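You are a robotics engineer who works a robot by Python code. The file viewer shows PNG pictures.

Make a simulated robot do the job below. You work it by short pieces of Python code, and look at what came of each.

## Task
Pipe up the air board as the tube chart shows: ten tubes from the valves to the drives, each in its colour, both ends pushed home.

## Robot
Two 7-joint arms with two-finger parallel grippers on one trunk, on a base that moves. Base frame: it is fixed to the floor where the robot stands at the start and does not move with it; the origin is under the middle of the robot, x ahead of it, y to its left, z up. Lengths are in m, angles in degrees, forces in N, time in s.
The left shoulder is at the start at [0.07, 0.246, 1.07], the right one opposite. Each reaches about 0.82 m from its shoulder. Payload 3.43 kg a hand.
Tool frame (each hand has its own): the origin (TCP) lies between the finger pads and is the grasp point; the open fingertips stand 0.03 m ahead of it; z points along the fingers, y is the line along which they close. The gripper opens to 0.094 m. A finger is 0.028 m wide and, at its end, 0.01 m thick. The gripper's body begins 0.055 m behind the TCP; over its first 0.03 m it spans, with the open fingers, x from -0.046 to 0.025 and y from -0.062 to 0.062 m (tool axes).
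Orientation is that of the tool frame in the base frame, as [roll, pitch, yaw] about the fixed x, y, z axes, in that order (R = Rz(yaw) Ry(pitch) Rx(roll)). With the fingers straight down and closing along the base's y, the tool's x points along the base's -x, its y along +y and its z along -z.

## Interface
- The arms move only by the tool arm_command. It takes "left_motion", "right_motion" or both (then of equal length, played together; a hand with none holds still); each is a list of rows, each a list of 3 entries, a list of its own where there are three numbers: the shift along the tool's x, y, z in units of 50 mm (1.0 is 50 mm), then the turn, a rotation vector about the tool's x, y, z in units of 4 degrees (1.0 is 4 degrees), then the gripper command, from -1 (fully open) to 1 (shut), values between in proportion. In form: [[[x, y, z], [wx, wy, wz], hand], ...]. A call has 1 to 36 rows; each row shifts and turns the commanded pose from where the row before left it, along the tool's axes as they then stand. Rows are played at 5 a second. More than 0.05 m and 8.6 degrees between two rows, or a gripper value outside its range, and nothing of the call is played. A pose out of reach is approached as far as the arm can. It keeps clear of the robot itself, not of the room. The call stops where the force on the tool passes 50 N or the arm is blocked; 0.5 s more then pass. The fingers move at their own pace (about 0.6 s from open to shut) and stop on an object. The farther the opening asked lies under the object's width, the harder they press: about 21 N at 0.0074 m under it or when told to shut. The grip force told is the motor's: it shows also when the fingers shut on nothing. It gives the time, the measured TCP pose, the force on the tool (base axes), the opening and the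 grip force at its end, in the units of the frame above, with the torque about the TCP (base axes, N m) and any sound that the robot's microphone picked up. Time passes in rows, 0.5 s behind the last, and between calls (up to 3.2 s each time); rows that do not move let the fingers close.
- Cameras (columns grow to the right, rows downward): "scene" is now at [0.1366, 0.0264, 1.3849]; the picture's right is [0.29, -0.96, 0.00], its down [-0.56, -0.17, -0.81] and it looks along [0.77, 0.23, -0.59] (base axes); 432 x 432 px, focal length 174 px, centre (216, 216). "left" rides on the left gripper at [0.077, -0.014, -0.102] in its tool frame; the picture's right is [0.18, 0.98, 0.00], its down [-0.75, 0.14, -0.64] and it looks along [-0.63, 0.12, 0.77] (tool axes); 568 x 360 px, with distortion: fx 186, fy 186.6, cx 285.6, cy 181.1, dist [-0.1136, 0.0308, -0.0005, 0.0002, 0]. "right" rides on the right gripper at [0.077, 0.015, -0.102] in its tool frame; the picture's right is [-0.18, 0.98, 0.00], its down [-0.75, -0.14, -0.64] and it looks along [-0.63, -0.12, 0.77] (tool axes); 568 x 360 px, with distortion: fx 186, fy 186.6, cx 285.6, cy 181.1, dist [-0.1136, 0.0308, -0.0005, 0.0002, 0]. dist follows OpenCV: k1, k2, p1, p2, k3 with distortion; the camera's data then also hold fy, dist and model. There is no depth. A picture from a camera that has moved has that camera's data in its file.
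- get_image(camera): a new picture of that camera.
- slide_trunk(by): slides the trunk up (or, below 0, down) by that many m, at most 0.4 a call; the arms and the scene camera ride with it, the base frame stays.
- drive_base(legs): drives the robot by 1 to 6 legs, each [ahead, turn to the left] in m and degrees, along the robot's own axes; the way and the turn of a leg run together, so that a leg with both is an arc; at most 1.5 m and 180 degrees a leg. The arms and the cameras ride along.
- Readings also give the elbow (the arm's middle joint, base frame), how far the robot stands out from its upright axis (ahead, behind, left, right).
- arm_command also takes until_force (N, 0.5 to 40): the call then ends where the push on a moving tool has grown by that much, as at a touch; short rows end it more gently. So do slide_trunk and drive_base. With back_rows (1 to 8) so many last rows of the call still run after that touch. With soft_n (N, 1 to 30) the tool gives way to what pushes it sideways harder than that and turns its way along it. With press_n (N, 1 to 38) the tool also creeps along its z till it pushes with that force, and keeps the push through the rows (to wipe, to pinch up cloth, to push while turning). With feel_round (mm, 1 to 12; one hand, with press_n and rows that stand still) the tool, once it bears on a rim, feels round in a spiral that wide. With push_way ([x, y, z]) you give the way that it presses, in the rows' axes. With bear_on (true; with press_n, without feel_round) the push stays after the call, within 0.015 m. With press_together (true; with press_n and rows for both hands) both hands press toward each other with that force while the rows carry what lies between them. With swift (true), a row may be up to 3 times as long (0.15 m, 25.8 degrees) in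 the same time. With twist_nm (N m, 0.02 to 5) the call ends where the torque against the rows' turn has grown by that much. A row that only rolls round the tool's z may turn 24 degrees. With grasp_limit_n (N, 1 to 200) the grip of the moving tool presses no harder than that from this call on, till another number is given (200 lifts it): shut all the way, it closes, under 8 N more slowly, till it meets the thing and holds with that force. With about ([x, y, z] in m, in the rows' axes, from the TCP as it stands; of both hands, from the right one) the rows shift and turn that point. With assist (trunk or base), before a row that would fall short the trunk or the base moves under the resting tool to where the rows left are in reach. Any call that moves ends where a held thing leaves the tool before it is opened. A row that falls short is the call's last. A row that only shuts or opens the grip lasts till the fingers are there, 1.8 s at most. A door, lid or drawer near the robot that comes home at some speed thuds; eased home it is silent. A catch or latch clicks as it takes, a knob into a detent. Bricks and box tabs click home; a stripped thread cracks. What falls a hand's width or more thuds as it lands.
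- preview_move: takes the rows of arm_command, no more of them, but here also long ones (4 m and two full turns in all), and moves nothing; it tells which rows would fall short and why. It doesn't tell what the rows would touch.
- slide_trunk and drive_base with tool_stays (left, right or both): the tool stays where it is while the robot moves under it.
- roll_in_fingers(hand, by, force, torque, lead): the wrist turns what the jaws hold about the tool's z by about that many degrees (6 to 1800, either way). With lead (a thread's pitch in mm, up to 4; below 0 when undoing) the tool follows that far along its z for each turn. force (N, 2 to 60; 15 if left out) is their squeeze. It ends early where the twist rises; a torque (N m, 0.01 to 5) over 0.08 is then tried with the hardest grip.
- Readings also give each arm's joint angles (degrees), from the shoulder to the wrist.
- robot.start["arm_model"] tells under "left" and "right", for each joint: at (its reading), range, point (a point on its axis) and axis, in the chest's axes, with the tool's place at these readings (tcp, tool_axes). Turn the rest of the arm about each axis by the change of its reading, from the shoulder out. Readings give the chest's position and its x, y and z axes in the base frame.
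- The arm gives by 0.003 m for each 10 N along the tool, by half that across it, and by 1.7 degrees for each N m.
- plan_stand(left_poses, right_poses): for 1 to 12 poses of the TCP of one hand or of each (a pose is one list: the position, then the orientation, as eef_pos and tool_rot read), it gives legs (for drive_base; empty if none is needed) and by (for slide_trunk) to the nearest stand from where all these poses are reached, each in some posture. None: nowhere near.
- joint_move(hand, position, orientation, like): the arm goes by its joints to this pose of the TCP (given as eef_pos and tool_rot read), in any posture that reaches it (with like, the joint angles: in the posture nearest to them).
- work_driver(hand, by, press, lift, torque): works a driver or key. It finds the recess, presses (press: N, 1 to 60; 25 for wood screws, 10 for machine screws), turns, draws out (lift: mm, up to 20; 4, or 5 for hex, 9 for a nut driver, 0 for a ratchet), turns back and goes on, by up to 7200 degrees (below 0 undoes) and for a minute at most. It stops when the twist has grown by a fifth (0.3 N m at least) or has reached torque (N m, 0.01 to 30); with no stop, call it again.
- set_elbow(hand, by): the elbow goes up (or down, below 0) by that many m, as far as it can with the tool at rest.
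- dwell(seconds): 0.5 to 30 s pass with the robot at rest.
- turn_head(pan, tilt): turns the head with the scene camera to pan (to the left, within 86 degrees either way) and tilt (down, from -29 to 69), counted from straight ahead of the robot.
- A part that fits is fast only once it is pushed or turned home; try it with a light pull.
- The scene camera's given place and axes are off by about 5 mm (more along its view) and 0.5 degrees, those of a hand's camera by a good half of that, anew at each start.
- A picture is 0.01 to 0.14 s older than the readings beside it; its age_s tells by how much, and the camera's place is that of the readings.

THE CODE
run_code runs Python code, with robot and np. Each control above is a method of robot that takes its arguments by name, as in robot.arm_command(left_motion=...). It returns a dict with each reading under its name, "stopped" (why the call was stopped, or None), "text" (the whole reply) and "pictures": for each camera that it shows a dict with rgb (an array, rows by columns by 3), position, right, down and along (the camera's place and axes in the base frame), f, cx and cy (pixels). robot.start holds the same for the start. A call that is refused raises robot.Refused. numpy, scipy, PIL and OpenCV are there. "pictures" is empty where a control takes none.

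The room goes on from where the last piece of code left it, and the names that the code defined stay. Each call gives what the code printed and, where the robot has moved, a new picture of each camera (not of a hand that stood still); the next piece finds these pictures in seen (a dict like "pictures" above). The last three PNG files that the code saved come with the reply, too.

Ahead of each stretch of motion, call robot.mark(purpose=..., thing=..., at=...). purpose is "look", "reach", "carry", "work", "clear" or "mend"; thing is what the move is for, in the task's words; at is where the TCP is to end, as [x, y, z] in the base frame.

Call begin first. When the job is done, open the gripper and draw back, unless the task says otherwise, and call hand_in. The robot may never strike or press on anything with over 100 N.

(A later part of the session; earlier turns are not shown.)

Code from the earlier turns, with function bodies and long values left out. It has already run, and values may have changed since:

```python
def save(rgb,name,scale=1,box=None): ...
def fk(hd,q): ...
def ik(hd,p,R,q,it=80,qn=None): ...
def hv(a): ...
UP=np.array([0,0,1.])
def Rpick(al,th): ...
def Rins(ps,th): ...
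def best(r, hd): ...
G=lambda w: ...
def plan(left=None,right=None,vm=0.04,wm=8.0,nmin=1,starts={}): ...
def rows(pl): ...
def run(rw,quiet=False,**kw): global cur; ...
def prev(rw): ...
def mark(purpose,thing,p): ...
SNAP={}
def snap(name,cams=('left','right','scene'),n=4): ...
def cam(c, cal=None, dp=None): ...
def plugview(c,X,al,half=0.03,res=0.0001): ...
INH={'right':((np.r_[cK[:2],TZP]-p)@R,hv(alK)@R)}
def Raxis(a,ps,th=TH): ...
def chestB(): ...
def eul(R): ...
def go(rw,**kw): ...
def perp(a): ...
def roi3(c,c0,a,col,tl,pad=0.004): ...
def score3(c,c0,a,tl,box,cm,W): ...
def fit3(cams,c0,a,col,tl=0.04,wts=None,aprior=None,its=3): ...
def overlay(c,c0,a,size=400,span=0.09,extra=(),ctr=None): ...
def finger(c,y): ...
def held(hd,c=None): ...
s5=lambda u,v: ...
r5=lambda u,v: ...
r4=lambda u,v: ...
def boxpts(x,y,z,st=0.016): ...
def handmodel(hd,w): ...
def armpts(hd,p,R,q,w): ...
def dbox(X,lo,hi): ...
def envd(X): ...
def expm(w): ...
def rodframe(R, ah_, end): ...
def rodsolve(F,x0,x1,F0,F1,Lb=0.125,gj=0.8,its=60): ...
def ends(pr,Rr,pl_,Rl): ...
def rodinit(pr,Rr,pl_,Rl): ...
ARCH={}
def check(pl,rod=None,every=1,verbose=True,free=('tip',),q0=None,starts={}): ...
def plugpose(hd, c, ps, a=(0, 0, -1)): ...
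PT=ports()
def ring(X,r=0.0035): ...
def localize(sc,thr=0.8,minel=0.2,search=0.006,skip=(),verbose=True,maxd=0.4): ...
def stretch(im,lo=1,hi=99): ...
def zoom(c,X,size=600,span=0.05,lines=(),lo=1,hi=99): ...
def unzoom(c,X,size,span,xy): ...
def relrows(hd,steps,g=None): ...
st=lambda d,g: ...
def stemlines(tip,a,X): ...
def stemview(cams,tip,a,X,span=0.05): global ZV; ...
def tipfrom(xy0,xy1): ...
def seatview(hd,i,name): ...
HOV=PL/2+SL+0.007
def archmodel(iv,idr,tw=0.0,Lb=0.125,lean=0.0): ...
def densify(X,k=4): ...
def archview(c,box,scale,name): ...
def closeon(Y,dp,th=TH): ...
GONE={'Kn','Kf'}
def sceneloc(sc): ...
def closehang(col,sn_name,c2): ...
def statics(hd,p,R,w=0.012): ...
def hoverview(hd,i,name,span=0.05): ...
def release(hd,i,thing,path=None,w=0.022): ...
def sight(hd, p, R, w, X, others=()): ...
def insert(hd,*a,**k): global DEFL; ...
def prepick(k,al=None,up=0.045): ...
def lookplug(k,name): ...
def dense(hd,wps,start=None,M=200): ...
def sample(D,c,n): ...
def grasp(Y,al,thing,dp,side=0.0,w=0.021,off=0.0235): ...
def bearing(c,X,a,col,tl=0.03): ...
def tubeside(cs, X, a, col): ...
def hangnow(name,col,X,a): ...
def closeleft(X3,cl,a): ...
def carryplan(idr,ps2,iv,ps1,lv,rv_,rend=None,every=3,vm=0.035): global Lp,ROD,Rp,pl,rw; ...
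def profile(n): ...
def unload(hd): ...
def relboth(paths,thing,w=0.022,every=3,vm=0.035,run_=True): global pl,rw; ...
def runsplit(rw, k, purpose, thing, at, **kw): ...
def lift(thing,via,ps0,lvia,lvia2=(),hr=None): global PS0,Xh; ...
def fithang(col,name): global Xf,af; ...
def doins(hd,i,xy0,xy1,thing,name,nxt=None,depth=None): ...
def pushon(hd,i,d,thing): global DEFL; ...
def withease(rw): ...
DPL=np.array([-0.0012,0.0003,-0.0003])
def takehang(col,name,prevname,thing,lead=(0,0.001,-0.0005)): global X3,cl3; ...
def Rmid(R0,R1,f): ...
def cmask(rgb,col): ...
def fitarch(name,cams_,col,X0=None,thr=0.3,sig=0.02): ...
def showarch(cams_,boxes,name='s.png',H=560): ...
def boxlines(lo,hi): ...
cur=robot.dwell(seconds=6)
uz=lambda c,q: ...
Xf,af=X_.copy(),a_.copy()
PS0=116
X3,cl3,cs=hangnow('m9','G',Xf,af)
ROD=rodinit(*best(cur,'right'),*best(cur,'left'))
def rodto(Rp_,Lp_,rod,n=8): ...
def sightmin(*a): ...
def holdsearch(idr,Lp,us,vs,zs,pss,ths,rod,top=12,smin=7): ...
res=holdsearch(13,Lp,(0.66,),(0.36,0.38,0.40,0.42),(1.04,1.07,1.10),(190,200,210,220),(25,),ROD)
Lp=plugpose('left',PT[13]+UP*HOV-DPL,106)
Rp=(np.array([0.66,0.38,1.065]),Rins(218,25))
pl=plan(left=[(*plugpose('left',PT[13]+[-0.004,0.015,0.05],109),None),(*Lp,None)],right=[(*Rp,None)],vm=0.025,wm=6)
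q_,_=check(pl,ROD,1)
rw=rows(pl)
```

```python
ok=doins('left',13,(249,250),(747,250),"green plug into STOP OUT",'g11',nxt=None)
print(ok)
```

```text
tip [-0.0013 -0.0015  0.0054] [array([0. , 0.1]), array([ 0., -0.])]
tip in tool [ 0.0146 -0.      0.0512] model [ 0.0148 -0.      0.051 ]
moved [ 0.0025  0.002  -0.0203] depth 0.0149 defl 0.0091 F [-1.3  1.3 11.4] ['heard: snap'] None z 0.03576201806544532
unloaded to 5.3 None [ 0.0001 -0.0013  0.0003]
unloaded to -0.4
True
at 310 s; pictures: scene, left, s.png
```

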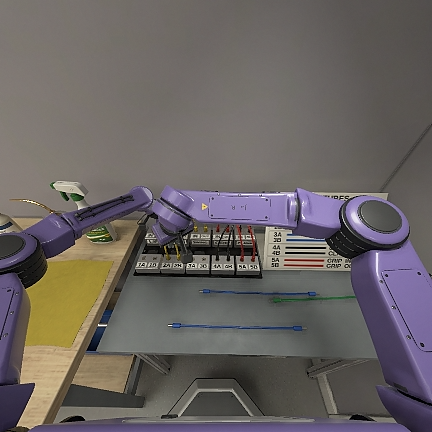

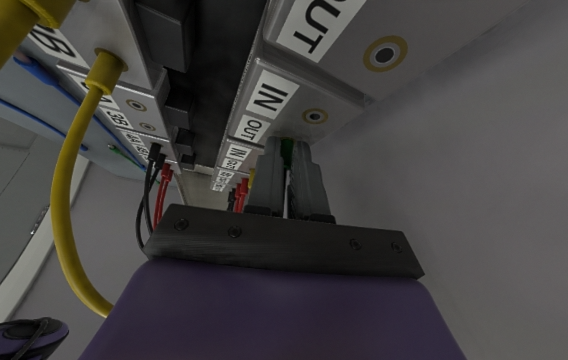

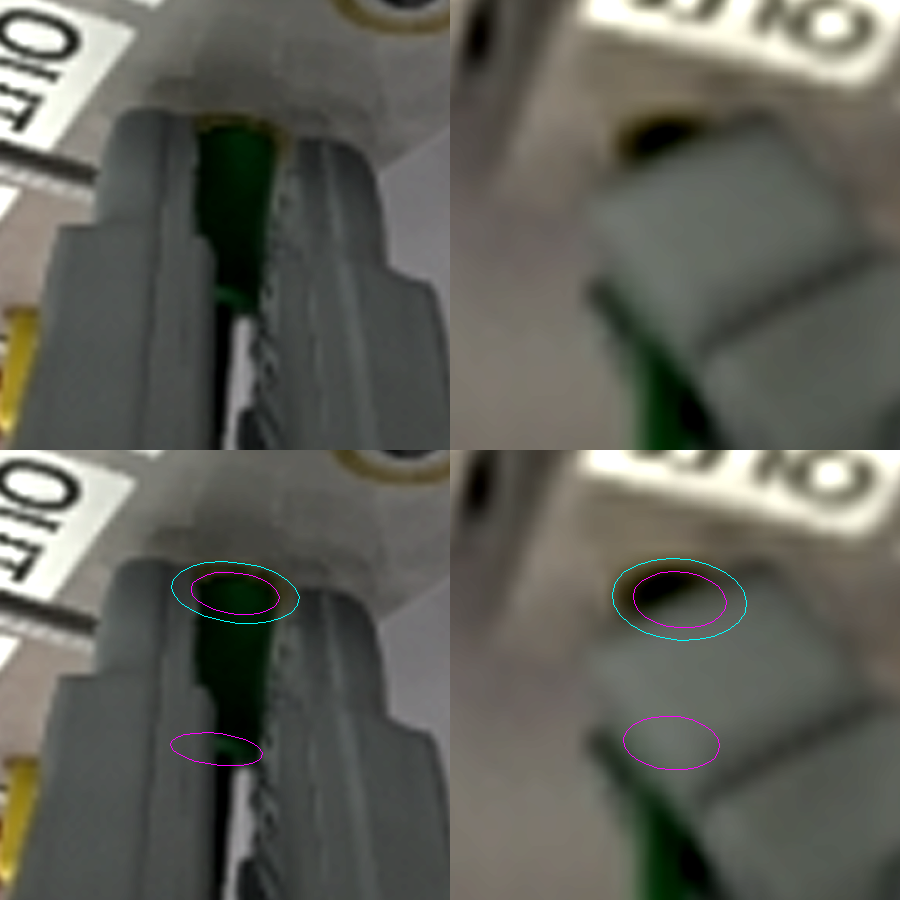

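```python
o=rodto(best(cur,'right'),best(cur,'left'),ROD,3);print(o[:4]);ARCH['1A']=o[4]
relboth({'left':[((0.828,0.48,0.985),Rins(112,35),G(0.03)),((0.812,0.51,1.005),Rins(124,35),G(0.034))]},"green plug at STOP OUT",every=1,vm=0.025)
mark("clear","green plug at STOP OUT",(0.812,0.51,1.005))
r=run(withease(rw))
```

```text
({'left': 9, 'right': 41}, '2A', 26, 'top 1.118 tw 11 rmin 73 d 203 e 0.0001')
 0 L-R  77 forearm/body | l  22 body/wall ;   2 body/2A
 1 L-R  85 forearm/body | l  25 body/wall ;   7 body/2A
 2 L-R  98 body/tip | l  29 body/wall ;  16 body/2A
 3 L-R 106 body/tip | l  30 body/wall ;  27 body/2A
 4 L-R 116 body/tip | l  34 wrist/bottle ;  42 body/2A
 5 L-R 121 body/tip | l  24 wrist/bottle ;  52 body/2A
 6 L-R 120 wrist/body | l  23 wrist/bottle ;  57 body/2A
 7 L-R 118 wrist/body | l  23 wrist/bottle ;  57 body/2A
9 rows; every row is in reach
stopped: None | t 312.9
  left [0.8124 0.5095 1.0056] z [ 0.32 -0.48 -0.82] F [ 1.3 -1.   1.1] w 0.0337 0.1 q [113  52  59  83 -36 -60 -26] elb [0.44 0.71 1.21]
  right [0.6619 0.3834 1.0656] z [ 0.33  0.26 -0.91] F [ 0.3  0.4 -0.6] w 0.0112 21.4 q [ 110    6   85   90   66   84 -154] elb [0.54 0.   1.25]
  >> left joints allow a turn about the tool's z of: [160.0, -250.0]
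  >> stops so far: 1, the hardest at 82 N
at 313 s; pictures: scene, left
```

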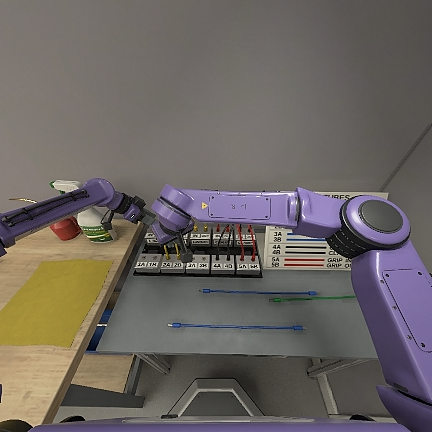

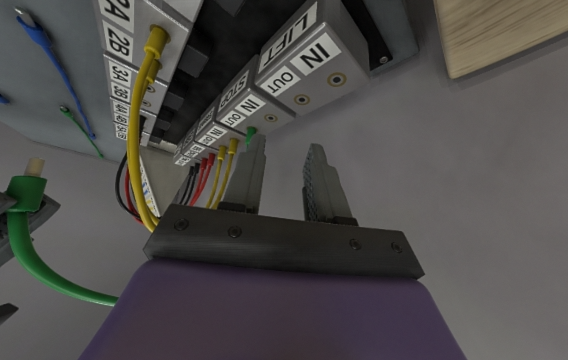

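```python
ARCH['1A']=densify(archmodel(0,13,0))
DPR2=np.array([-0.003,-0.001,-0.0003])
Rp=plugpose('right',PT[0]+UP*HOV-DPR2,222)
pl=plan(left=[((0.79,0.545,1.02),Rins(136,35),G(0.036)),((0.745,0.59,1.012),Rins(141,37),G(0.04)),((0.705,0.62,0.995),Rins(137,40),G(0.04))],right=[((0.66,0.45,1.045),Rins(220,29),None),((0.68,0.505,0.985),Rins(222,34),None),(*Rp,None)],vm=0.025)
check(pl,None,1);rw=rows(pl);prev(rw)
```

```text
0 L-R 118 wrist/body | l  23 wrist/bottle ;  22 body/1A | r 128 upper/head ;  44 tip/2B
 1 L-R 110 wrist/body | l  23 wrist/bottle ;  23 finger/1A | r 125 upper/head ;  45 tip/2B
 2 L-R  97 wrist/body | l  24 wrist/bottle ;  25 finger/1A | r 121 upper/head ;  44 tip/2A
 3 L-R  85 wrist/body | l  28 wrist/bottle ;  25 finger/1A | r 118 upper/head ;  39 tip/2A
 4 L-R  79 wrist/body | l  32 body/bottle ;  27 finger/1A | r 116 upper/head ;  42 tip/2A
 5 L-R  68 body/body | l  32 body/bottle ;  30 finger/1A | r 117 upper/head ;  45 tip/1A
 6 L-R  54 body/body | l  33 body/bottle ;  36 finger/1A | r 112 finger/valves ;  30 tip/1A
 7 L-R  43 body/body | l  32 body/bottle ;  38 tip/1A | r  94 finger/valves ;  16 tip/1A
 8 L-R  36 body/body | l  33 body/bottle ;  44 tip/1A | r  74 finger/valves ;   4 tip/1A
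 9 L-R  40 body/body | l  35 body/bottle ;  50 tip/1A | r  59 finger/valves ;   0 tip/1A
10 L-R  37 finger/body | l  38 body/bottle ;  54 tip/1A | r  50 finger/valves ;   2 tip/1A
11 L-R  37 finger/body | l  40 body/bottle ;  55 tip/1A | r  47 finger/valves ;   3 tip/1A
11 rows; every row is in reach
at 313 s; pictures: scene
```

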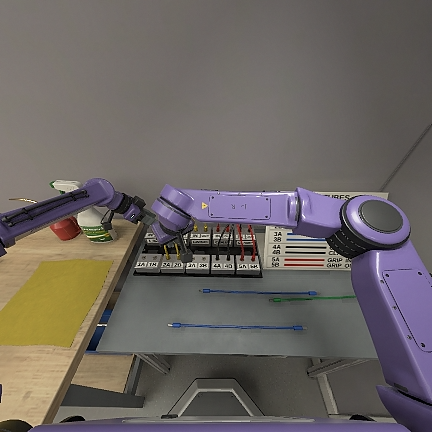

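```python
mark("carry","first green tube's valve end to 1A",Rp[0])
r=run(rw)
sn=hoverview('right',0,'g12')
```

```text
stopped: None | t 315.5
  left [0.7057 0.619  0.995 ] z [ 0.47 -0.44 -0.77] F [ 0.1 -0.3 -0.3] w 0.0399 0.1 q [131  87  46 108 -53 -60 -16] elb [0.29 0.78 1.16]
  right [0.6982 0.514  0.9473] z [ 0.43  0.39 -0.82] F [ 0.5  0.5 -1. ] w 0.0112 21.3 q [  93  -18   77   61   57   62 -149] elb [0.53 0.12 1.16]
  >> left joints allow a turn about the tool's z of: [150.0, -190.0]
  >> right joints allow a turn about the tool's z of: [230.0, -20.0]
  >> stops so far: 1, the hardest at 82 N
right dp [-0.8 -0.7 -0.5] [-0.07 -0.02  0.06] [('1A', 0.93, 0.1), ('1B', 0.97, 0.1), ('LIFT IN', 0.94, 0.1), ('LIFT OUT', 0.97, 0.1)]
left dp [-0.3 -1.2 -0.5] [-0.08  0.03  0.06] [('1A', 0.9, 0.2), ('1B', 0.85, 0.2), ('3B', 0.89, 0.0), ('LIFT IN', 0.96, 0.0), ('LIFT OUT', 0.95, 0.0)]
model tip [ 0.0006 -0.0012  0.0076]
at 315 s; pictures: scene, right, left, p.png
```

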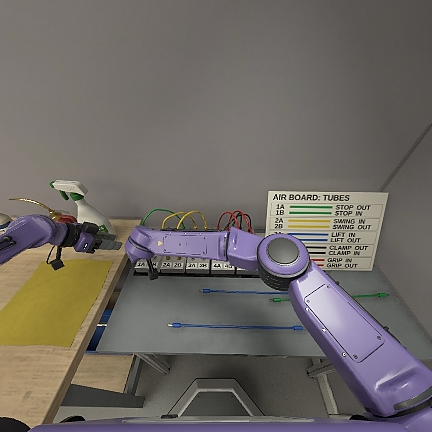

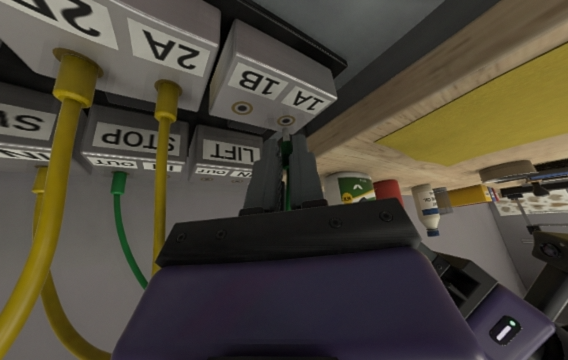

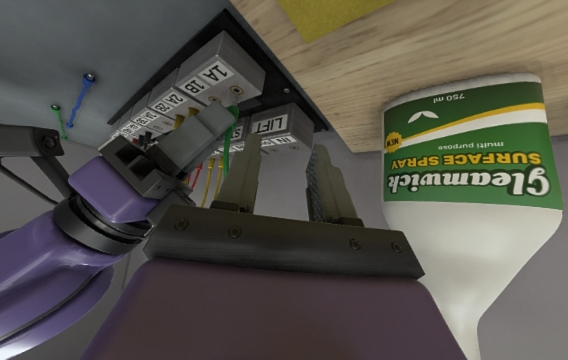

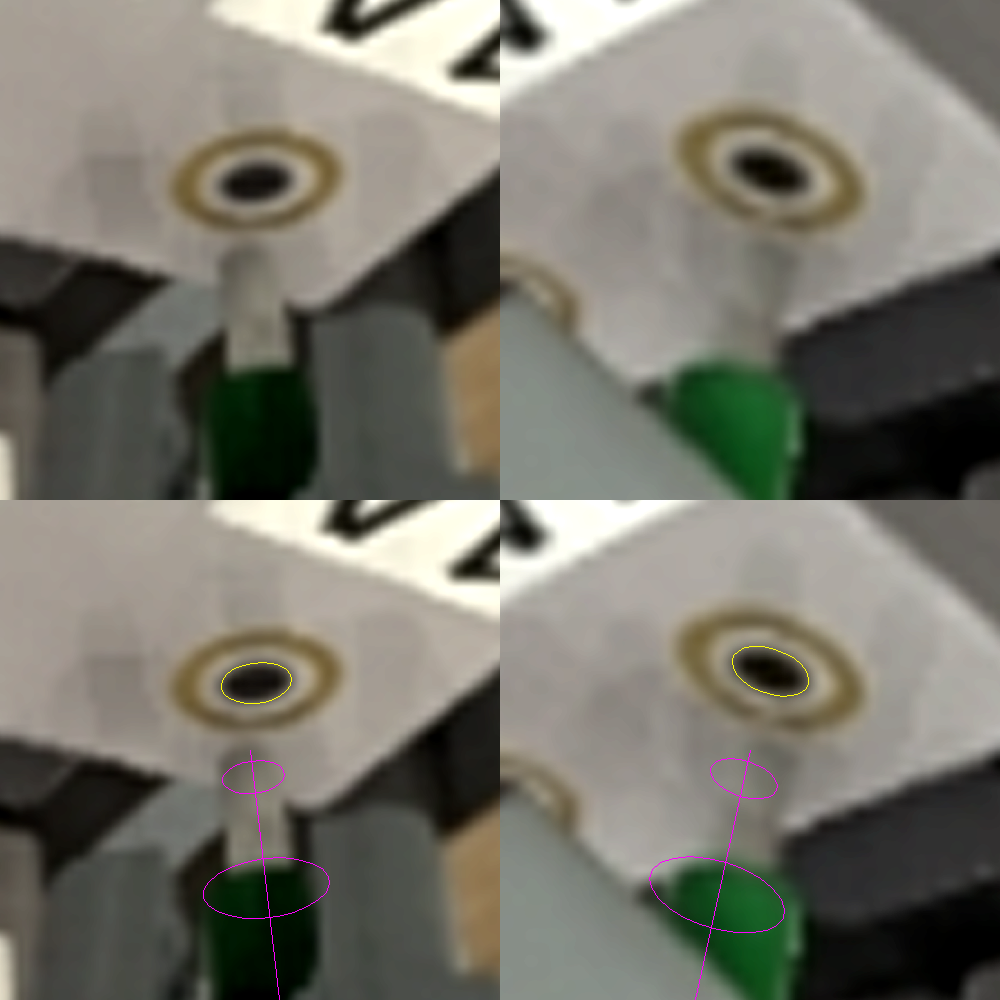

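```python
ok=doins('right',0,(248,250),(768,252),"green plug into 1A",'g13',depth=0.024)
print(ok)
```

```text
tip [ 0.0019 -0.0006  0.0069] [array([-0.1,  0.2]), array([-0.1, -0.2])]
tip in tool [ 0.0098 -0.0004  0.054 ] model [0.0106 0.     0.0526]
moved [-0.0024  0.0004 -0.0233] depth 0.0165 defl 0.0075 F [ 0.8 -0.1 13. ] ['heard: snap'] None z 0.033836471426178405
unloaded to 5.7 None [ 0.0006 -0.     -0.0002]
unloaded to 0.1
True
at 319 s; pictures: scene, right, s.png
```

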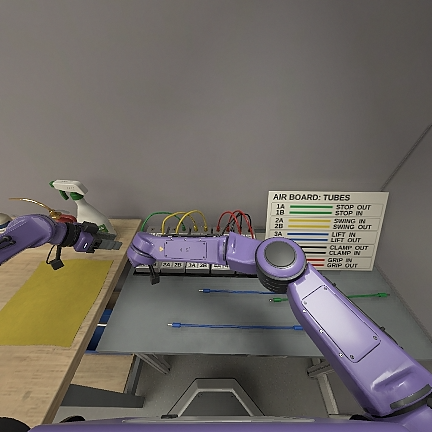

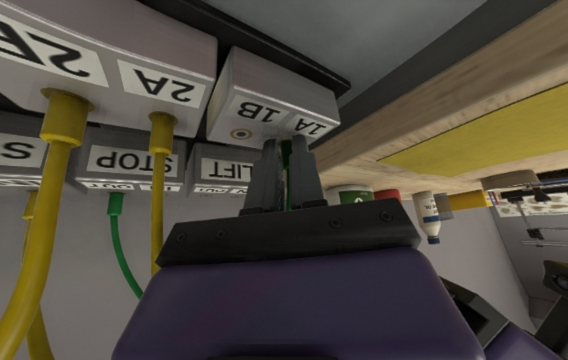

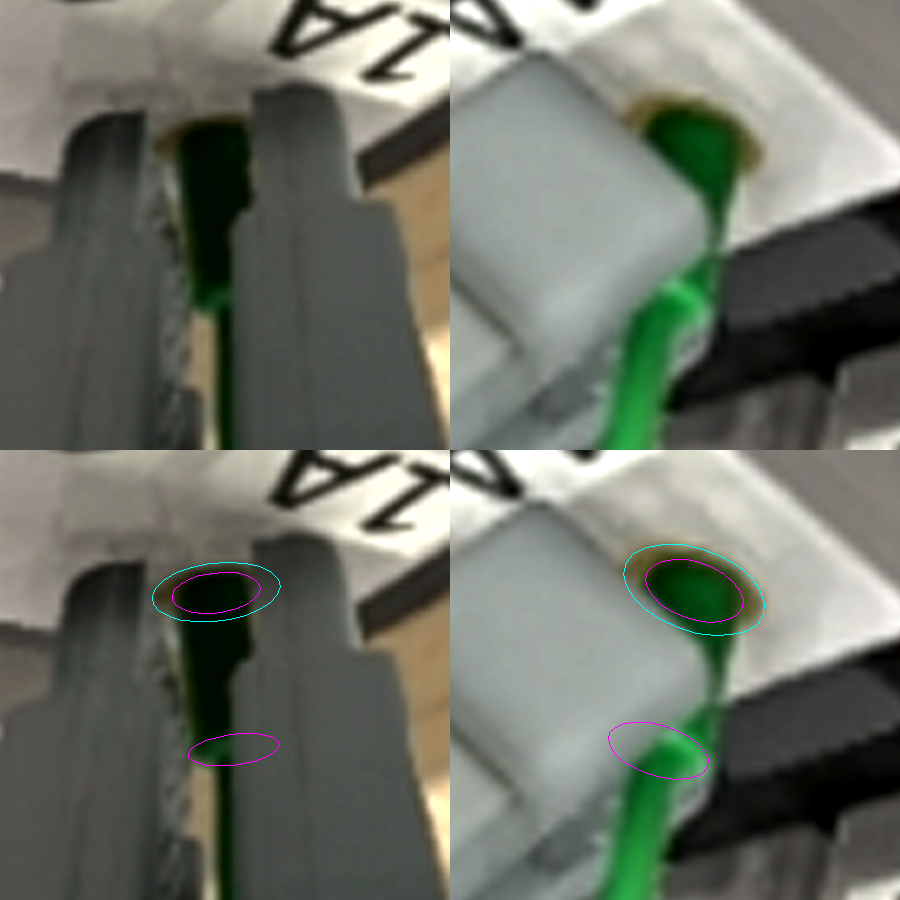

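```python
pp,Rg=prepick('GrL',93.3)
R0=best(cur,'right')[1]
relboth({'right':[((0.625,0.465,0.975),Rmid(R0,Rg,0.1),G(0.026)),((0.585,0.33,0.98),Rmid(R0,Rg,0.45),G(0.028)),((0.572,0.15,0.965),Rmid(R0,Rg,0.85),G(0.028)),(pp,Rg,G(0.028))]},"green plug at 1A",every=2,vm=0.04)
print(statics('right',pp-UP*0.045,Rg,0.02))
```

```text
0 L-R  41 finger/body | r  29 finger/valves ;   8 tip/1A
 2 L-R  76 body/body | r  56 finger/valves ;  32 body/2A
 4 L-R 109 body/body | r  84 finger/valves ;  65 tip/2A
 6 L-R 151 body/body | r  90 finger/valves ;  86 tip/2B
 8 L-R 201 body/body | r  97 finger/valves ; 102 tip/2B
10 L-R 234 upper/camera | r 105 finger/valves ; 102 body/4B
12 L-R 269 upper/camera | r 106 finger/table ;  89 body/4A
14 L-R 313 upper/camera | r 102 finger/table ;  65 body/4B
16 L-R 368 upper/camera | r  62 elbow/rwall ;  67 body/5B
18 L-R 383 upper/upper | r  31 elbow/rwall ;  88 body/5B
20 L-R 383 upper/upper | r  19 elbow/rwall ; 116 finger/5B
22 L-R 383 upper/upper | r  18 elbow/rwall ; 124 tip/5B
24 rows; every row is in reach
(['body/table 23', 'elbow/rwall 21'], np.float64(0.0), [80.0, 84.0, 73.0, 116.0, 124.0, 60.0, -110.0])
at 319 s; pictures: scene
```

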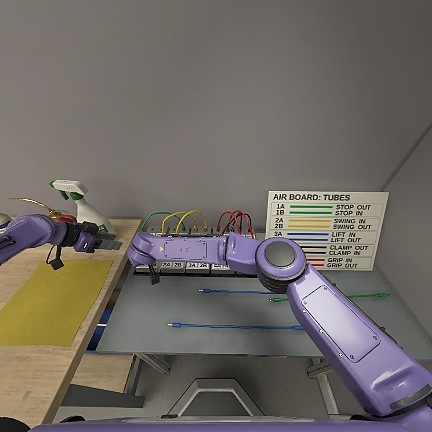

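```python
rwa=withease(rw);n=len(rwa['right_motion']);k=n-7
mark("clear","green plug at 1A, then on to the second green tube",pp)
r=run({'right_motion':rwa['right_motion'][:k]})
print([l for l in r['text'].split('\n') if 'stands' in l or 'robot x' in l])
pl=plan(right=[(pp,Rg,G(0.028))],vm=0.04);q_,_=check(pl,None,1)
```

```text
stopped: None | t 323.2
  left [0.7046 0.6179 0.995 ] z [ 0.47 -0.44 -0.77] F [0.6 0.2 0.1] w 0.0399 0.0 q [131  87  46 108 -53 -60 -15] elb [0.29 0.78 1.16]
  right [0.5743 0.2026 0.9707] z [-0.07  0.67 -0.74] F [-0.  -0.2  0.8] w 0.0281 0.1 q [ 69  57 105 127  82  68 -84] elb [ 0.44 -0.22  1.09]
  >> right joints allow a turn about the tool's z of: [260.0, -80.0]
  >> stops so far: 1, the hardest at 82 N
['robot x, y, heading: [0.1522, 0.2687, 9.5]', 'stands out: [0.565, 0.272, 0.597, 0.541]']
 0 L-R 339 upper/camera | r  82 elbow/rwall ;  67 body/5A
 1 L-R 358 upper/camera | r  69 elbow/rwall ;  66 body/5A
 2 L-R 383 upper/upper | r  48 elbow/rwall ;  63 body/5B
 3 L-R 383 upper/upper | r  33 elbow/rwall ;  82 body/5B
 4 L-R 383 upper/upper | r  24 elbow/rwall ; 103 body/5B
 5 L-R 383 upper/upper | r  19 elbow/rwall ; 115 finger/5B
 6 L-R 383 upper/upper | r  18 elbow/rwall ; 122 tip/5B
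 7 L-R 383 upper/upper | r  17 elbow/rwall ; 124 tip/5B
at 323 s; pictures: scene, right
```

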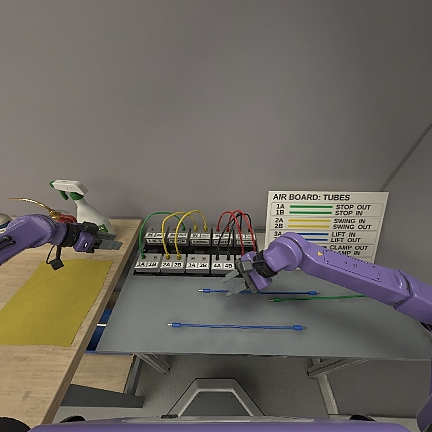

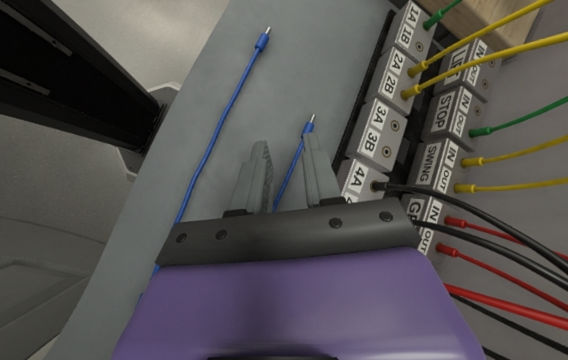

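```python
def elbows(hd,p,R,q0,n=25):
    c,Rch=chestB();out=[]
    for d in np.linspace(-60,60,n):
        q=q0.copy();q[0]+=np.radians(d);q[2]-=np.radians(d*0.7)
        q,e=ik(hd,(p-c)@Rch,Rch.T@R,q,200)
        if e<0.001: _,_,pts,_=fk(hd,q);out.append(c+pts[3]@Rch.T)
    return np.array(out)
for nm,(p_,R_) in {'Gr':(pp,Rg),'Gr low':(pp-UP*0.045,Rg),'Yf':prepick('YfL',90),'Rn':prepick('RnL',96)}.items():
    E=elbows('right',p_,R_,q_['right']);i=E[:,1].argmin();print(nm,E[i].round(3),E[0].round(3),E[-1].round(3))
c,Rch=chestB();print(c+fk('right',q_['right'])[2][3]@Rch.T)
```

```text
Gr [ 0.304 -0.29   1.133] [ 0.301 -0.29   1.123] [ 0.308 -0.29   1.142]
Gr low [ 0.317 -0.287  1.121] [ 0.304 -0.285  1.093] [ 0.327 -0.286  1.14 ]
Yf [ 0.337 -0.283  1.126] [ 0.324 -0.278  1.079] [ 0.345 -0.281  1.15 ]
Rn [ 0.235 -0.292  1.163] [ 0.285 -0.276  1.244] [ 0.216 -0.288  1.122]
[ 0.3042 -0.2898  1.1327]
at 323 s; pictures: none, as the robot has not moved
```

```python
mark("reach","second green tube's plug",pp)
r=go(rows(pl));print([l for l in r['text'].split('\n') if 'stands' in l])
Y,al,dp=lookplug('GrL','h1')
c=cam(SNAP['h1']['right']);save(plugview(c,Y,al,0.06,0.00016),'p.png')
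```

```text
stopped: None | t 325.0
  left [0.7051 0.6188 0.9956] z [ 0.47 -0.44 -0.77] F [-0.7  0.   0. ] w 0.0399 0.1 q [131  87  46 108 -53 -60 -15] elb [0.29 0.78 1.16]
  right [0.5762 0.0207 0.9259] z [-0.05  0.82 -0.57] F [-0.9 -1.  -0.7] w 0.0281 0.1 q [  56   88  104  120  120   66 -104] elb [ 0.3  -0.29  1.13]
  >> right joints allow a turn about the tool's z of: [270.0, -60.0]
  >> stops so far: 1, the hardest at 82 N
['stands out: [0.565, 0.272, 0.597, 0.6]']
no ports
GrL [0.5758 0.0452 0.8585] 94.1 0.98 was [0.5749 0.0433 0.8585]
at 325 s; pictures: scene, right, s.png, p.png
```

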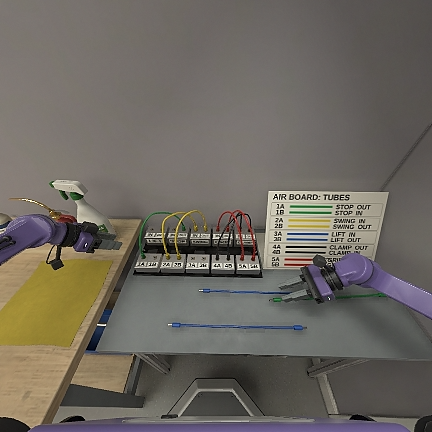

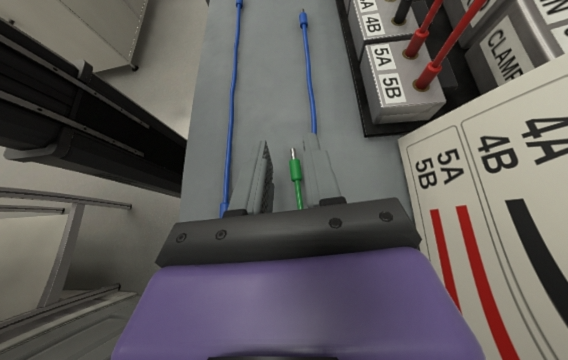

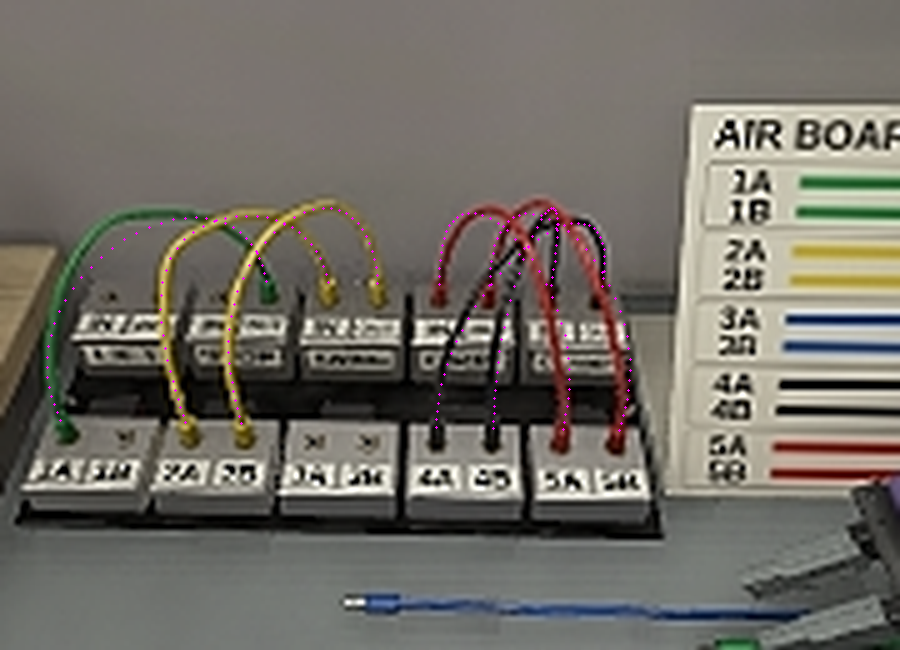

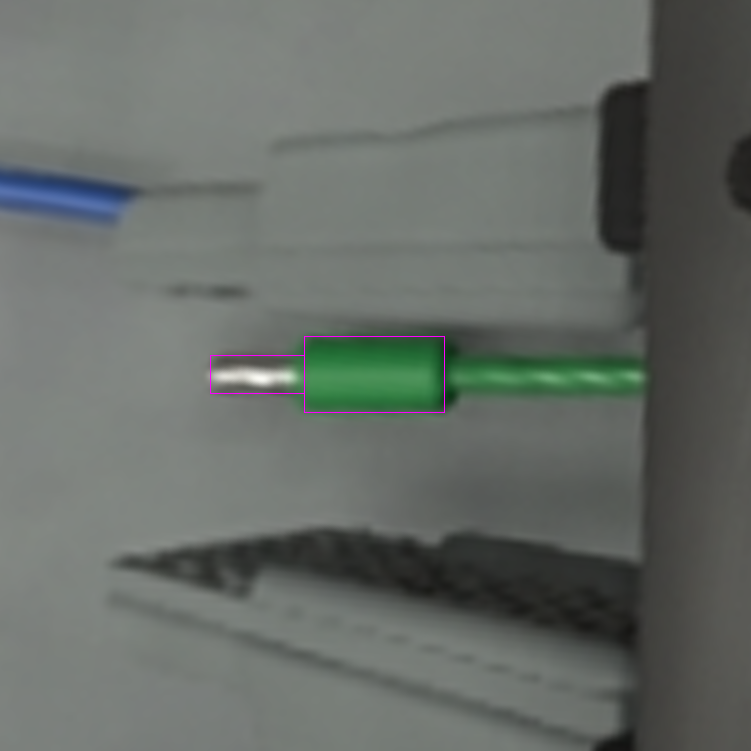

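```python
grasp(Y,al,"second green tube's plug",dp,side=-0.0015,w=0.019,off=0.0228)
GONE.add('Gr');INH['right']=(INH['right'][0]+[-0.001,0,0.0014],INH['right'][1])
act=lift("second green tube",[((0.572,0.03,1.05),Rpick(92,37),None),((0.565,0.04,1.20),Rpick(90,38),None),((0.57,0.13,1.27),Rpick(90,38),None)],110,[((0.64,0.57,1.0),Rins(128,42),None),((0.59,0.45,0.995),Rins(115,43),None)],[])
```

```text
at [-0.0014 -0.0003 -0.0003] None [-0.1135 -0.0843  1.2   ]
stopped: None | t 328.3
  left [0.7049 0.619  0.9956] z [ 0.47 -0.44 -0.77] F [-0.4 -0.2  0.3] w 0.0399 0.0 q [131  87  46 108 -53 -60 -15] elb [0.29 0.78 1.16]
  right [0.5753 0.022  0.8792] z [-0.06  0.82 -0.58] F [2.2 0.6 4.4] w 0.0112 21.4 q [  54   84  100  116  120   62 -109] elb [ 0.32 -0.29  1.12]
  >> right joints allow a turn about the tool's z of: [280.0, -60.0]
  >> stops so far: 1, the hardest at 82 N
(array([-0.0036,  0.    ,  0.0308]), array([0.5736, 0.    , 0.8192]))
 0 L-R 383 upper/upper | l  40 body/bottle ;  55 tip/1A | r  15 finger/table ; 135 finger/5B
 3 L-R 383 upper/upper | l  68 tip/bench ;  55 tip/1A | r  17 elbow/rwall ; 131 tip/5B
 6 L-R 383 upper/upper | l  71 tip/bench ;  59 tip/1A | r  16 elbow/rwall ; 152 tip/5B
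 9 L-R 383 upper/upper | l  81 tip/bench ;  54 tip/1A | r  19 elbow/rwall ; 203 tip/5B
12 L-R 383 upper/upper | l  94 camera/bench ;  66 tip/1A | r  47 elbow/rwall ; 247 tip/5B
15 L-R 312 body/tip | l  92 camera/bench ;  86 finger/1A | r 102 elbow/rwall ; 246 tip/4B
18 L-R 219 body/tip | l  93 camera/bench ;  83 tip/2A | r 163 upper/head ; 245 body/4B
20 L-R 197 wrist/tip | l  94 camera/bench ;  84 tip/2A | r 163 upper/head ; 247 body/4B
 0 L-R 198 wrist/tip | l  94 camera/bench ;  84 tip/2A
 3 L-R 136 wrist/tip | l 106 finger/valves ;  96 finger/2B
 6 L-R  74 wrist/tip | l  95 wrist/chest ; 106 tip/4A
 8 L-R  66 wrist/tip | l  95 wrist/chest ; 106 tip/4B
at 328 s; pictures: scene, right, p.png
```

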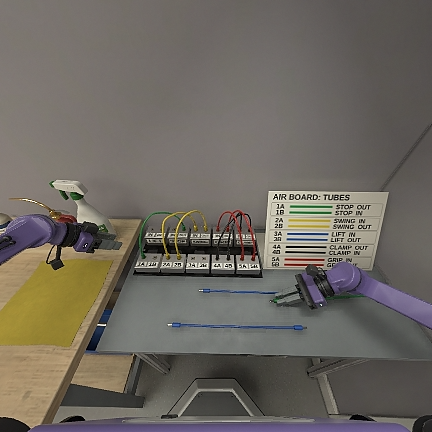

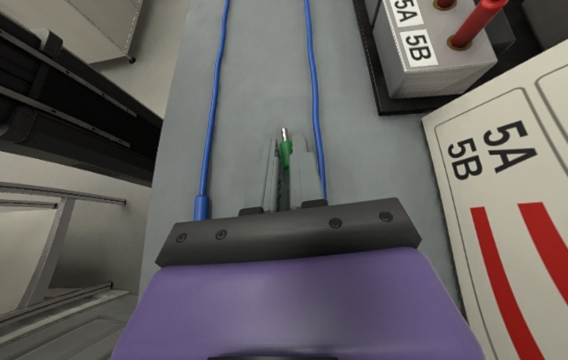

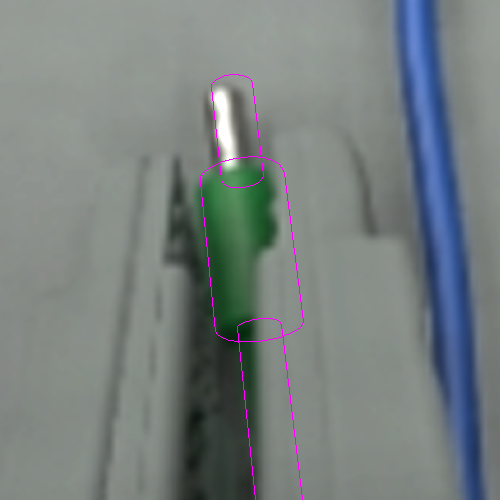

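```python
act()
```

```text
stopped: None | t 335.2
  left [0.5671 0.2481 0.9922] z [ 0.2  -0.64 -0.75] F [-0.5 -1.3 -0.1] w 0.0399 0.0 q [125  41  55 134 -84 -28  30] elb [0.45 0.67 1.27]
  right [0.586  0.3111 1.2695] z [-0.    0.79 -0.61] F [-0.5  0.3 -0.9] w 0.0112 21.0 q [104  32 114 104  98  77 -30] elb [ 0.52 -0.12  1.22]
  >> left joints allow a turn about the tool's z of: [200.0, -300.0]
  >> stops so far: 1, the hardest at 82 N
at 335 s; pictures: scene, right, left
```

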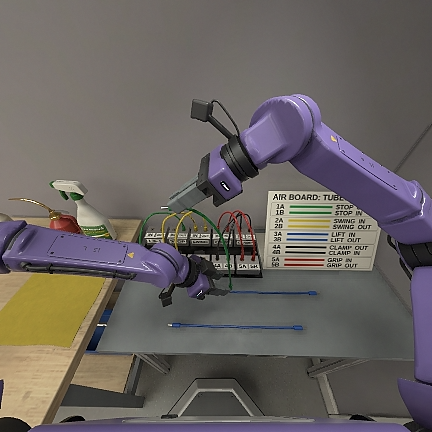

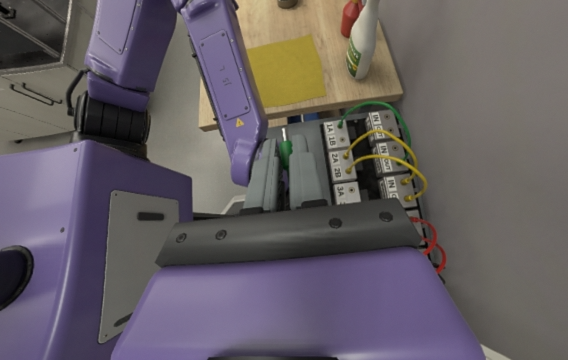

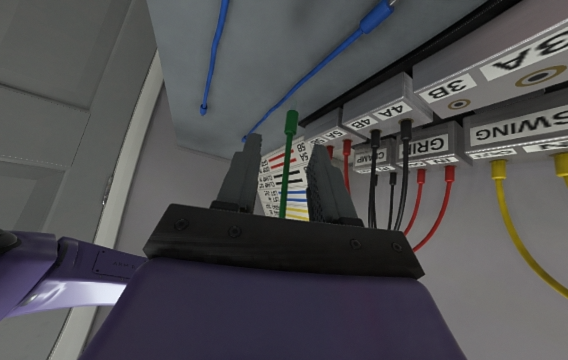

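```python
fithang('G','h2')
snA=snap('hA',n=4);cr=localize(snA['right'],maxd=0.7);cs0=sceneloc(SNAP['h1']['scene'])
ARCH['1A']=fitarch('1A',[cr,cs0],'G',X0=densify(archmodel(0,13,0)),thr=0.2);ARCH['2A']=fitarch('2A',[cr,cs0],'Y',X0=densify(archmodel(2,14,0)))
showarch([cr,cs0],[(320,80,460,270),(125,190,265,290)])
print(ARCH['1A'][::6].round(3))
```

```text
left dp [-0.9 -1.  -1. ] [-0.04  0.06 -0.02] [('3B', 0.95, 0.0)]
scene corr [ 0.02 -0.03  0.01] 3
plug [0.5849 0.202  0.9268] score 0.93 side sd 0.0003 in tool [0.0062 0.0049 0.0804]
full fit [-0.0003  0.0009  0.0007] [-0.0098 -0.1072 -0.9942] [0.93, 0.91] vs expected [ 0.0019  0.0064 -0.0048]
right dp [ 0.5 -1.4 -0.2] [-0.13 -0.05 -0.04] [('1B', 0.96, 0.1), ('3A', 0.96, 0.0), ('LIFT IN', 0.98, 0.1), ('LIFT OUT', 0.92, 0.2), ('STOP IN', 0.96, 0.1)]
scene corr [-0.01  0.04  0.04] 3
-0.02 20.3 [ 0.  2. -4.]
-0.01 18.4 [4. 7. 0.]
0 18.9 [ 6.  8. -0.]
0.01 18.7 [ 7.  9. -1.]
0.02 19.0 [ 8. 11. -0.]
-0.02 31.9 [-14.  -6. -10.]
-0.01 29.1 [-16.   1.  -7.]
0 8.6 [-0. 15. -1.]
0.01 8.6 [-0. 15. -2.]
0.02 9.2 [ 4. 15.  1.]
[[0.713 0.529 0.913]
 [0.714 0.527 0.941]
 [0.719 0.522 0.969]
 [0.729 0.516 0.996]
 [0.744 0.507 1.02 ]
 [0.762 0.496 1.038]
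 [0.781 0.481 1.047]
 [0.798 0.462 1.045]
 [0.813 0.44  1.033]
 [0.825 0.419 1.013]
 [0.834 0.404 0.989]
 [0.84  0.395 0.961]
 [0.842 0.392 0.932]]
at 335 s; pictures: p.png, s.png
```

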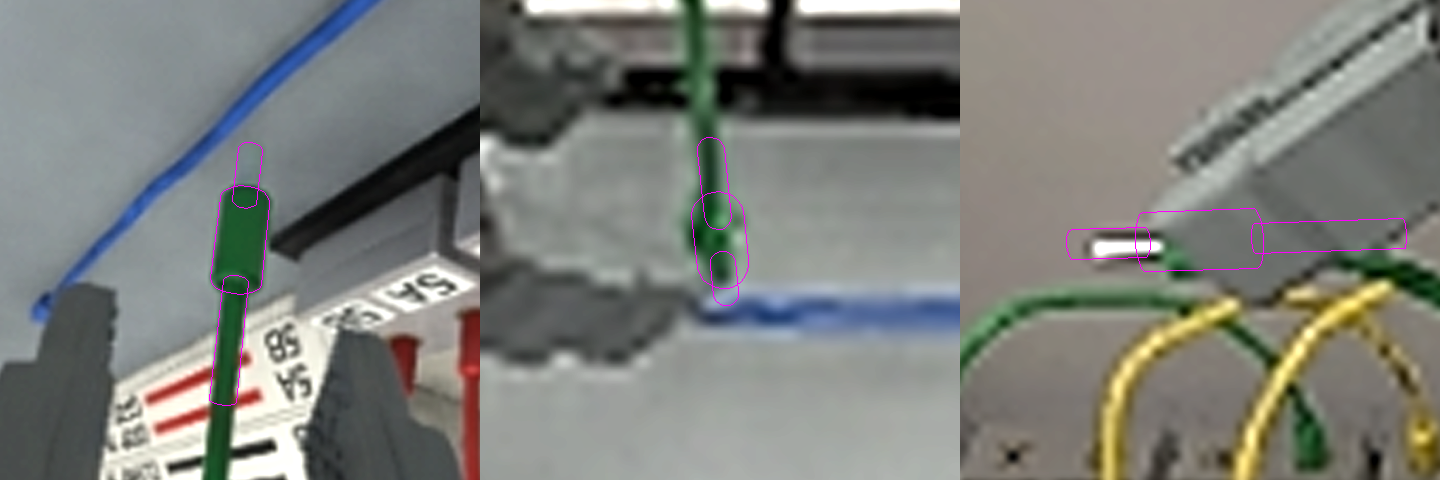

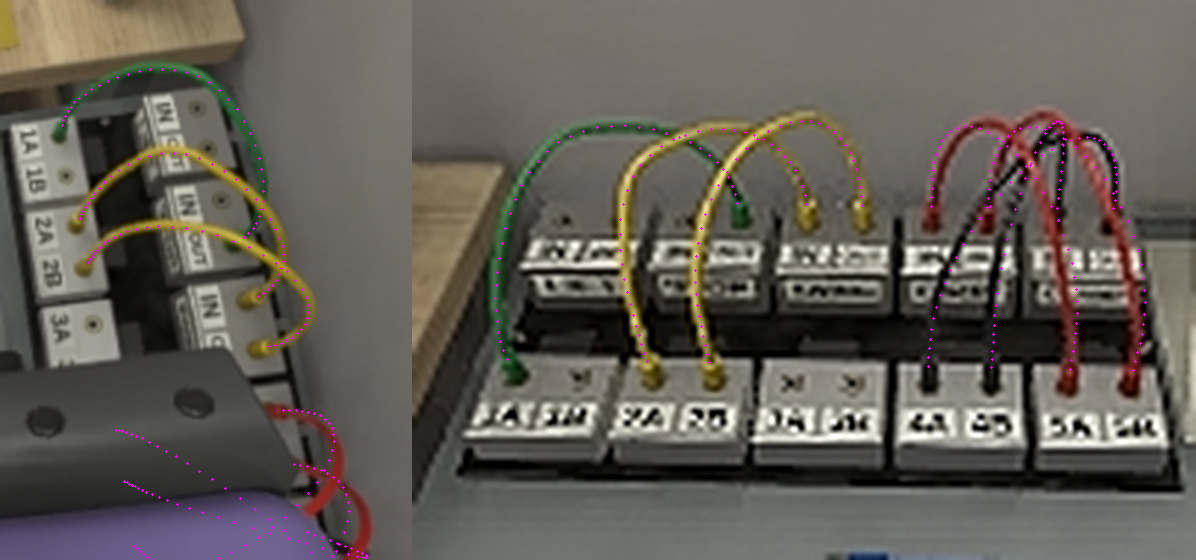

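```python
Xf=Xf+np.array([-0.0003,0.0009,0.0007])
takehang('G','h3','h2',"second green tube",lead=-0.002*Raxis(af,PS0)[:,2])
```

```text
left dp [-0.7 -0.6 -1.4] [-0.03  0.05 -0.01] [('3B', 0.94, 0.0)]
scene corr [ 0.02 -0.03  0.  ] 3
plug [0.5848 0.2022 0.9277] score 0.86 side sd 0.0002 in tool [-0.0022  0.0007  0.0319]
at 336 s; pictures: scene, left, p.png
```

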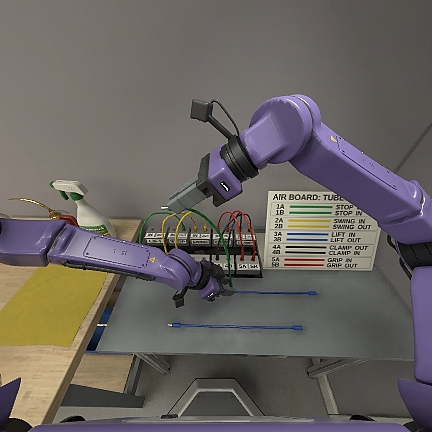

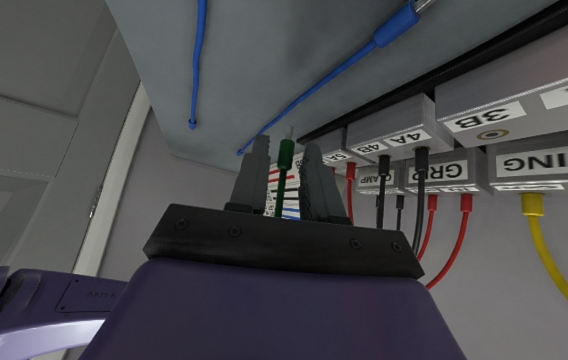

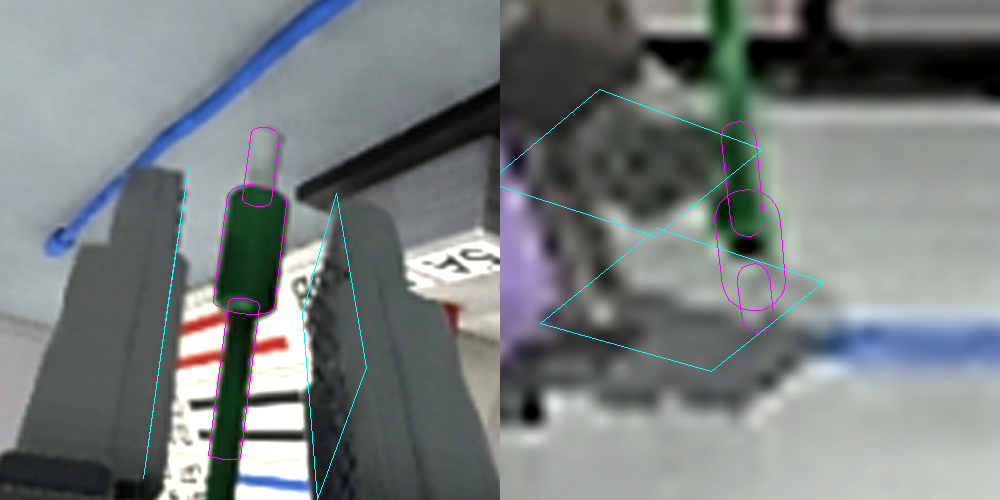

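```python
closeleft(X3+hv(110)*0.0015,cl3,af)
INH['left']=(INH['left'][0]+[0.0004,0,-0.0003],INH['left'][1])
sn=snap('h5',('left',));c=cam(sn['left']);save(overlay(c,*held('left'),500,0.07),'p.png')
for ps in (88,95,104,115):
    P_=plugpose('left',PT[12]+UP*0.011,ps);print('L',ps,statics('left',*P_))
    T=(ARCH['1A']-P_[0])@P_[1];print((T[18:60:4]*1e3).round().astype(int).tolist())
```

```text
nudge 0 (array([-0.0011,  0.    ,  0.031 ]), array([0.5758, 0.    , 0.8176])) 0.0111
L 88 (['wrist/wall 5', 'body/1A -3'], np.float64(0.0001), [88.0, 30.0, 83.0, 46.0, -23.0, -92.0, -56.0])
[[20, -116, -75], [6, -106, -86], [-8, -94, -94], [-20, -82, -99], [-31, -69, -100], [-42, -56, -95], [-51, -45, -85], [-58, -34, -72], [-64, -25, -55], [-66, -17, -36], [-66, -10, -17]]
L 95 (['body/wall 16', 'body/1A -3'], np.float64(0.0), [89.0, 35.0, 81.0, 55.0, -27.0, -84.0, -51.0])
[[31, -105, -83], [16, -96, -93], [1, -86, -101], [-12, -74, -105], [-25, -62, -104], [-36, -51, -99], [-46, -41, -88], [-55, -32, -74], [-61, -25, -56], [-65, -18, -37], [-65, -13, -17]]
L 104 (['body/wall 20', 'body/1A -7'], np.float64(0.0001), [92.0, 40.0, 78.0, 64.0, -32.0, -73.0, -43.0])
[[43, -90, -92], [27, -82, -101], [12, -72, -108], [-3, -62, -111], [-17, -52, -109], [-30, -43, -103], [-41, -36, -92], [-51, -30, -77], [-58, -24, -59], [-62, -20, -39], [-63, -17, -19]]
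L 115 (['body/wall 27', 'flange/1A -9'], np.float64(0.0), [95.0, 43.0, 73.0, 73.0, -39.0, -62.0, -32.0])
[[56, -68, -101], [39, -61, -109], [22, -54, -115], [5, -46, -117], [-10, -39, -114], [-24, -33, -107], [-36, -28, -95], [-46, -25, -80], [-54, -23, -61], [-59, -22, -41], [-60, -21, -21]]
at 337 s; pictures: scene, left, p.png
```

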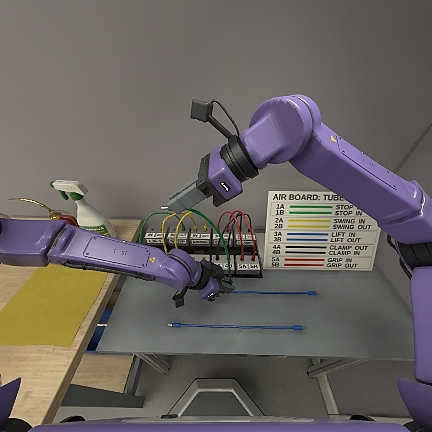

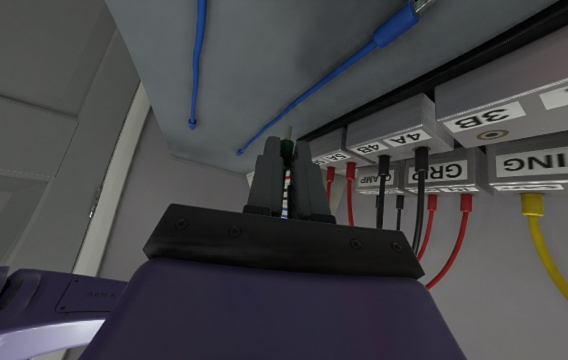

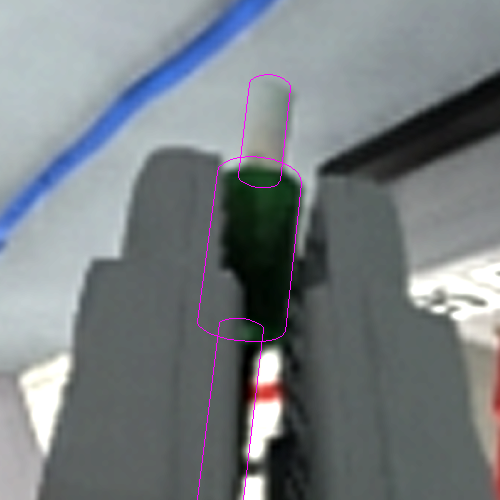

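```python
INH['left']=(INH['left'][0]+[-0.0003,0,-0.0006],INH['left'][1])
Ls=plugpose('left',PT[12]+UP*0.011,98)
res=holdsearch(12,Ls,(0.66,),(0.39,0.41,0.43,0.45),(1.03,1.06,1.09),(200,210,220),(25,),None)
for m,p,ps,th,s in res: print(p,ps,th,statics('right',np.array(p),Rins(ps,th))[:2],s)
```

```text
10
(0.66, 0.41, 1.09) 220 25 ([], np.float64(0.0001)) ('own:14 2B:7 left:9', [242.0, 140.0], np.float64(0.37), 'az', 17)
(0.66, 0.43, 1.03) 220 25 ([], np.float64(0.0)) ('own:10 2B:10 left:12', [230.0, 164.0], np.float64(0.33), 'az', 14)
(0.66, 0.43, 1.06) 220 25 ([], np.float64(0.0)) ('own:13 2B:13 left:10', [231.0, 150.0], np.float64(0.35), 'az', 14)
(0.66, 0.43, 1.09) 210 25 ([], np.float64(0.0001)) ('own:11 left:8', [249.0, 140.0], np.float64(0.37), 'az', 10)
(0.66, 0.43, 1.09) 220 25 ([], np.float64(0.0001)) ('left:9', [232.0, 137.0], np.float64(0.37), 'az', 14)
(0.66, 0.45, 1.03) 220 25 ([], np.float64(0.0)) ('left:11', [219.0, 162.0], np.float64(0.33), 'az', 10)
(0.66, 0.45, 1.06) 210 25 ([], np.float64(0.0001)) ('own:9 2A:11 left:9', [238.0, 152.0], np.float64(0.35), 'az', 6)
(0.66, 0.45, 1.06) 220 25 ([], np.float64(0.0001)) ('left:9', [220.0, 148.0], np.float64(0.35), 'az', 10)
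(0.66, 0.45, 1.09) 210 25 ([], np.float64(0.0002)) ('2A:10 left:8', [238.0, 139.0], np.float64(0.37), 'az', 6)
(0.66, 0.45, 1.09) 220 25 ([], np.float64(0.0002)) ('left:8', [221.0, 134.0], np.float64(0.37), 'az', 10)
at 337 s; pictures: none, as the robot has not moved
```

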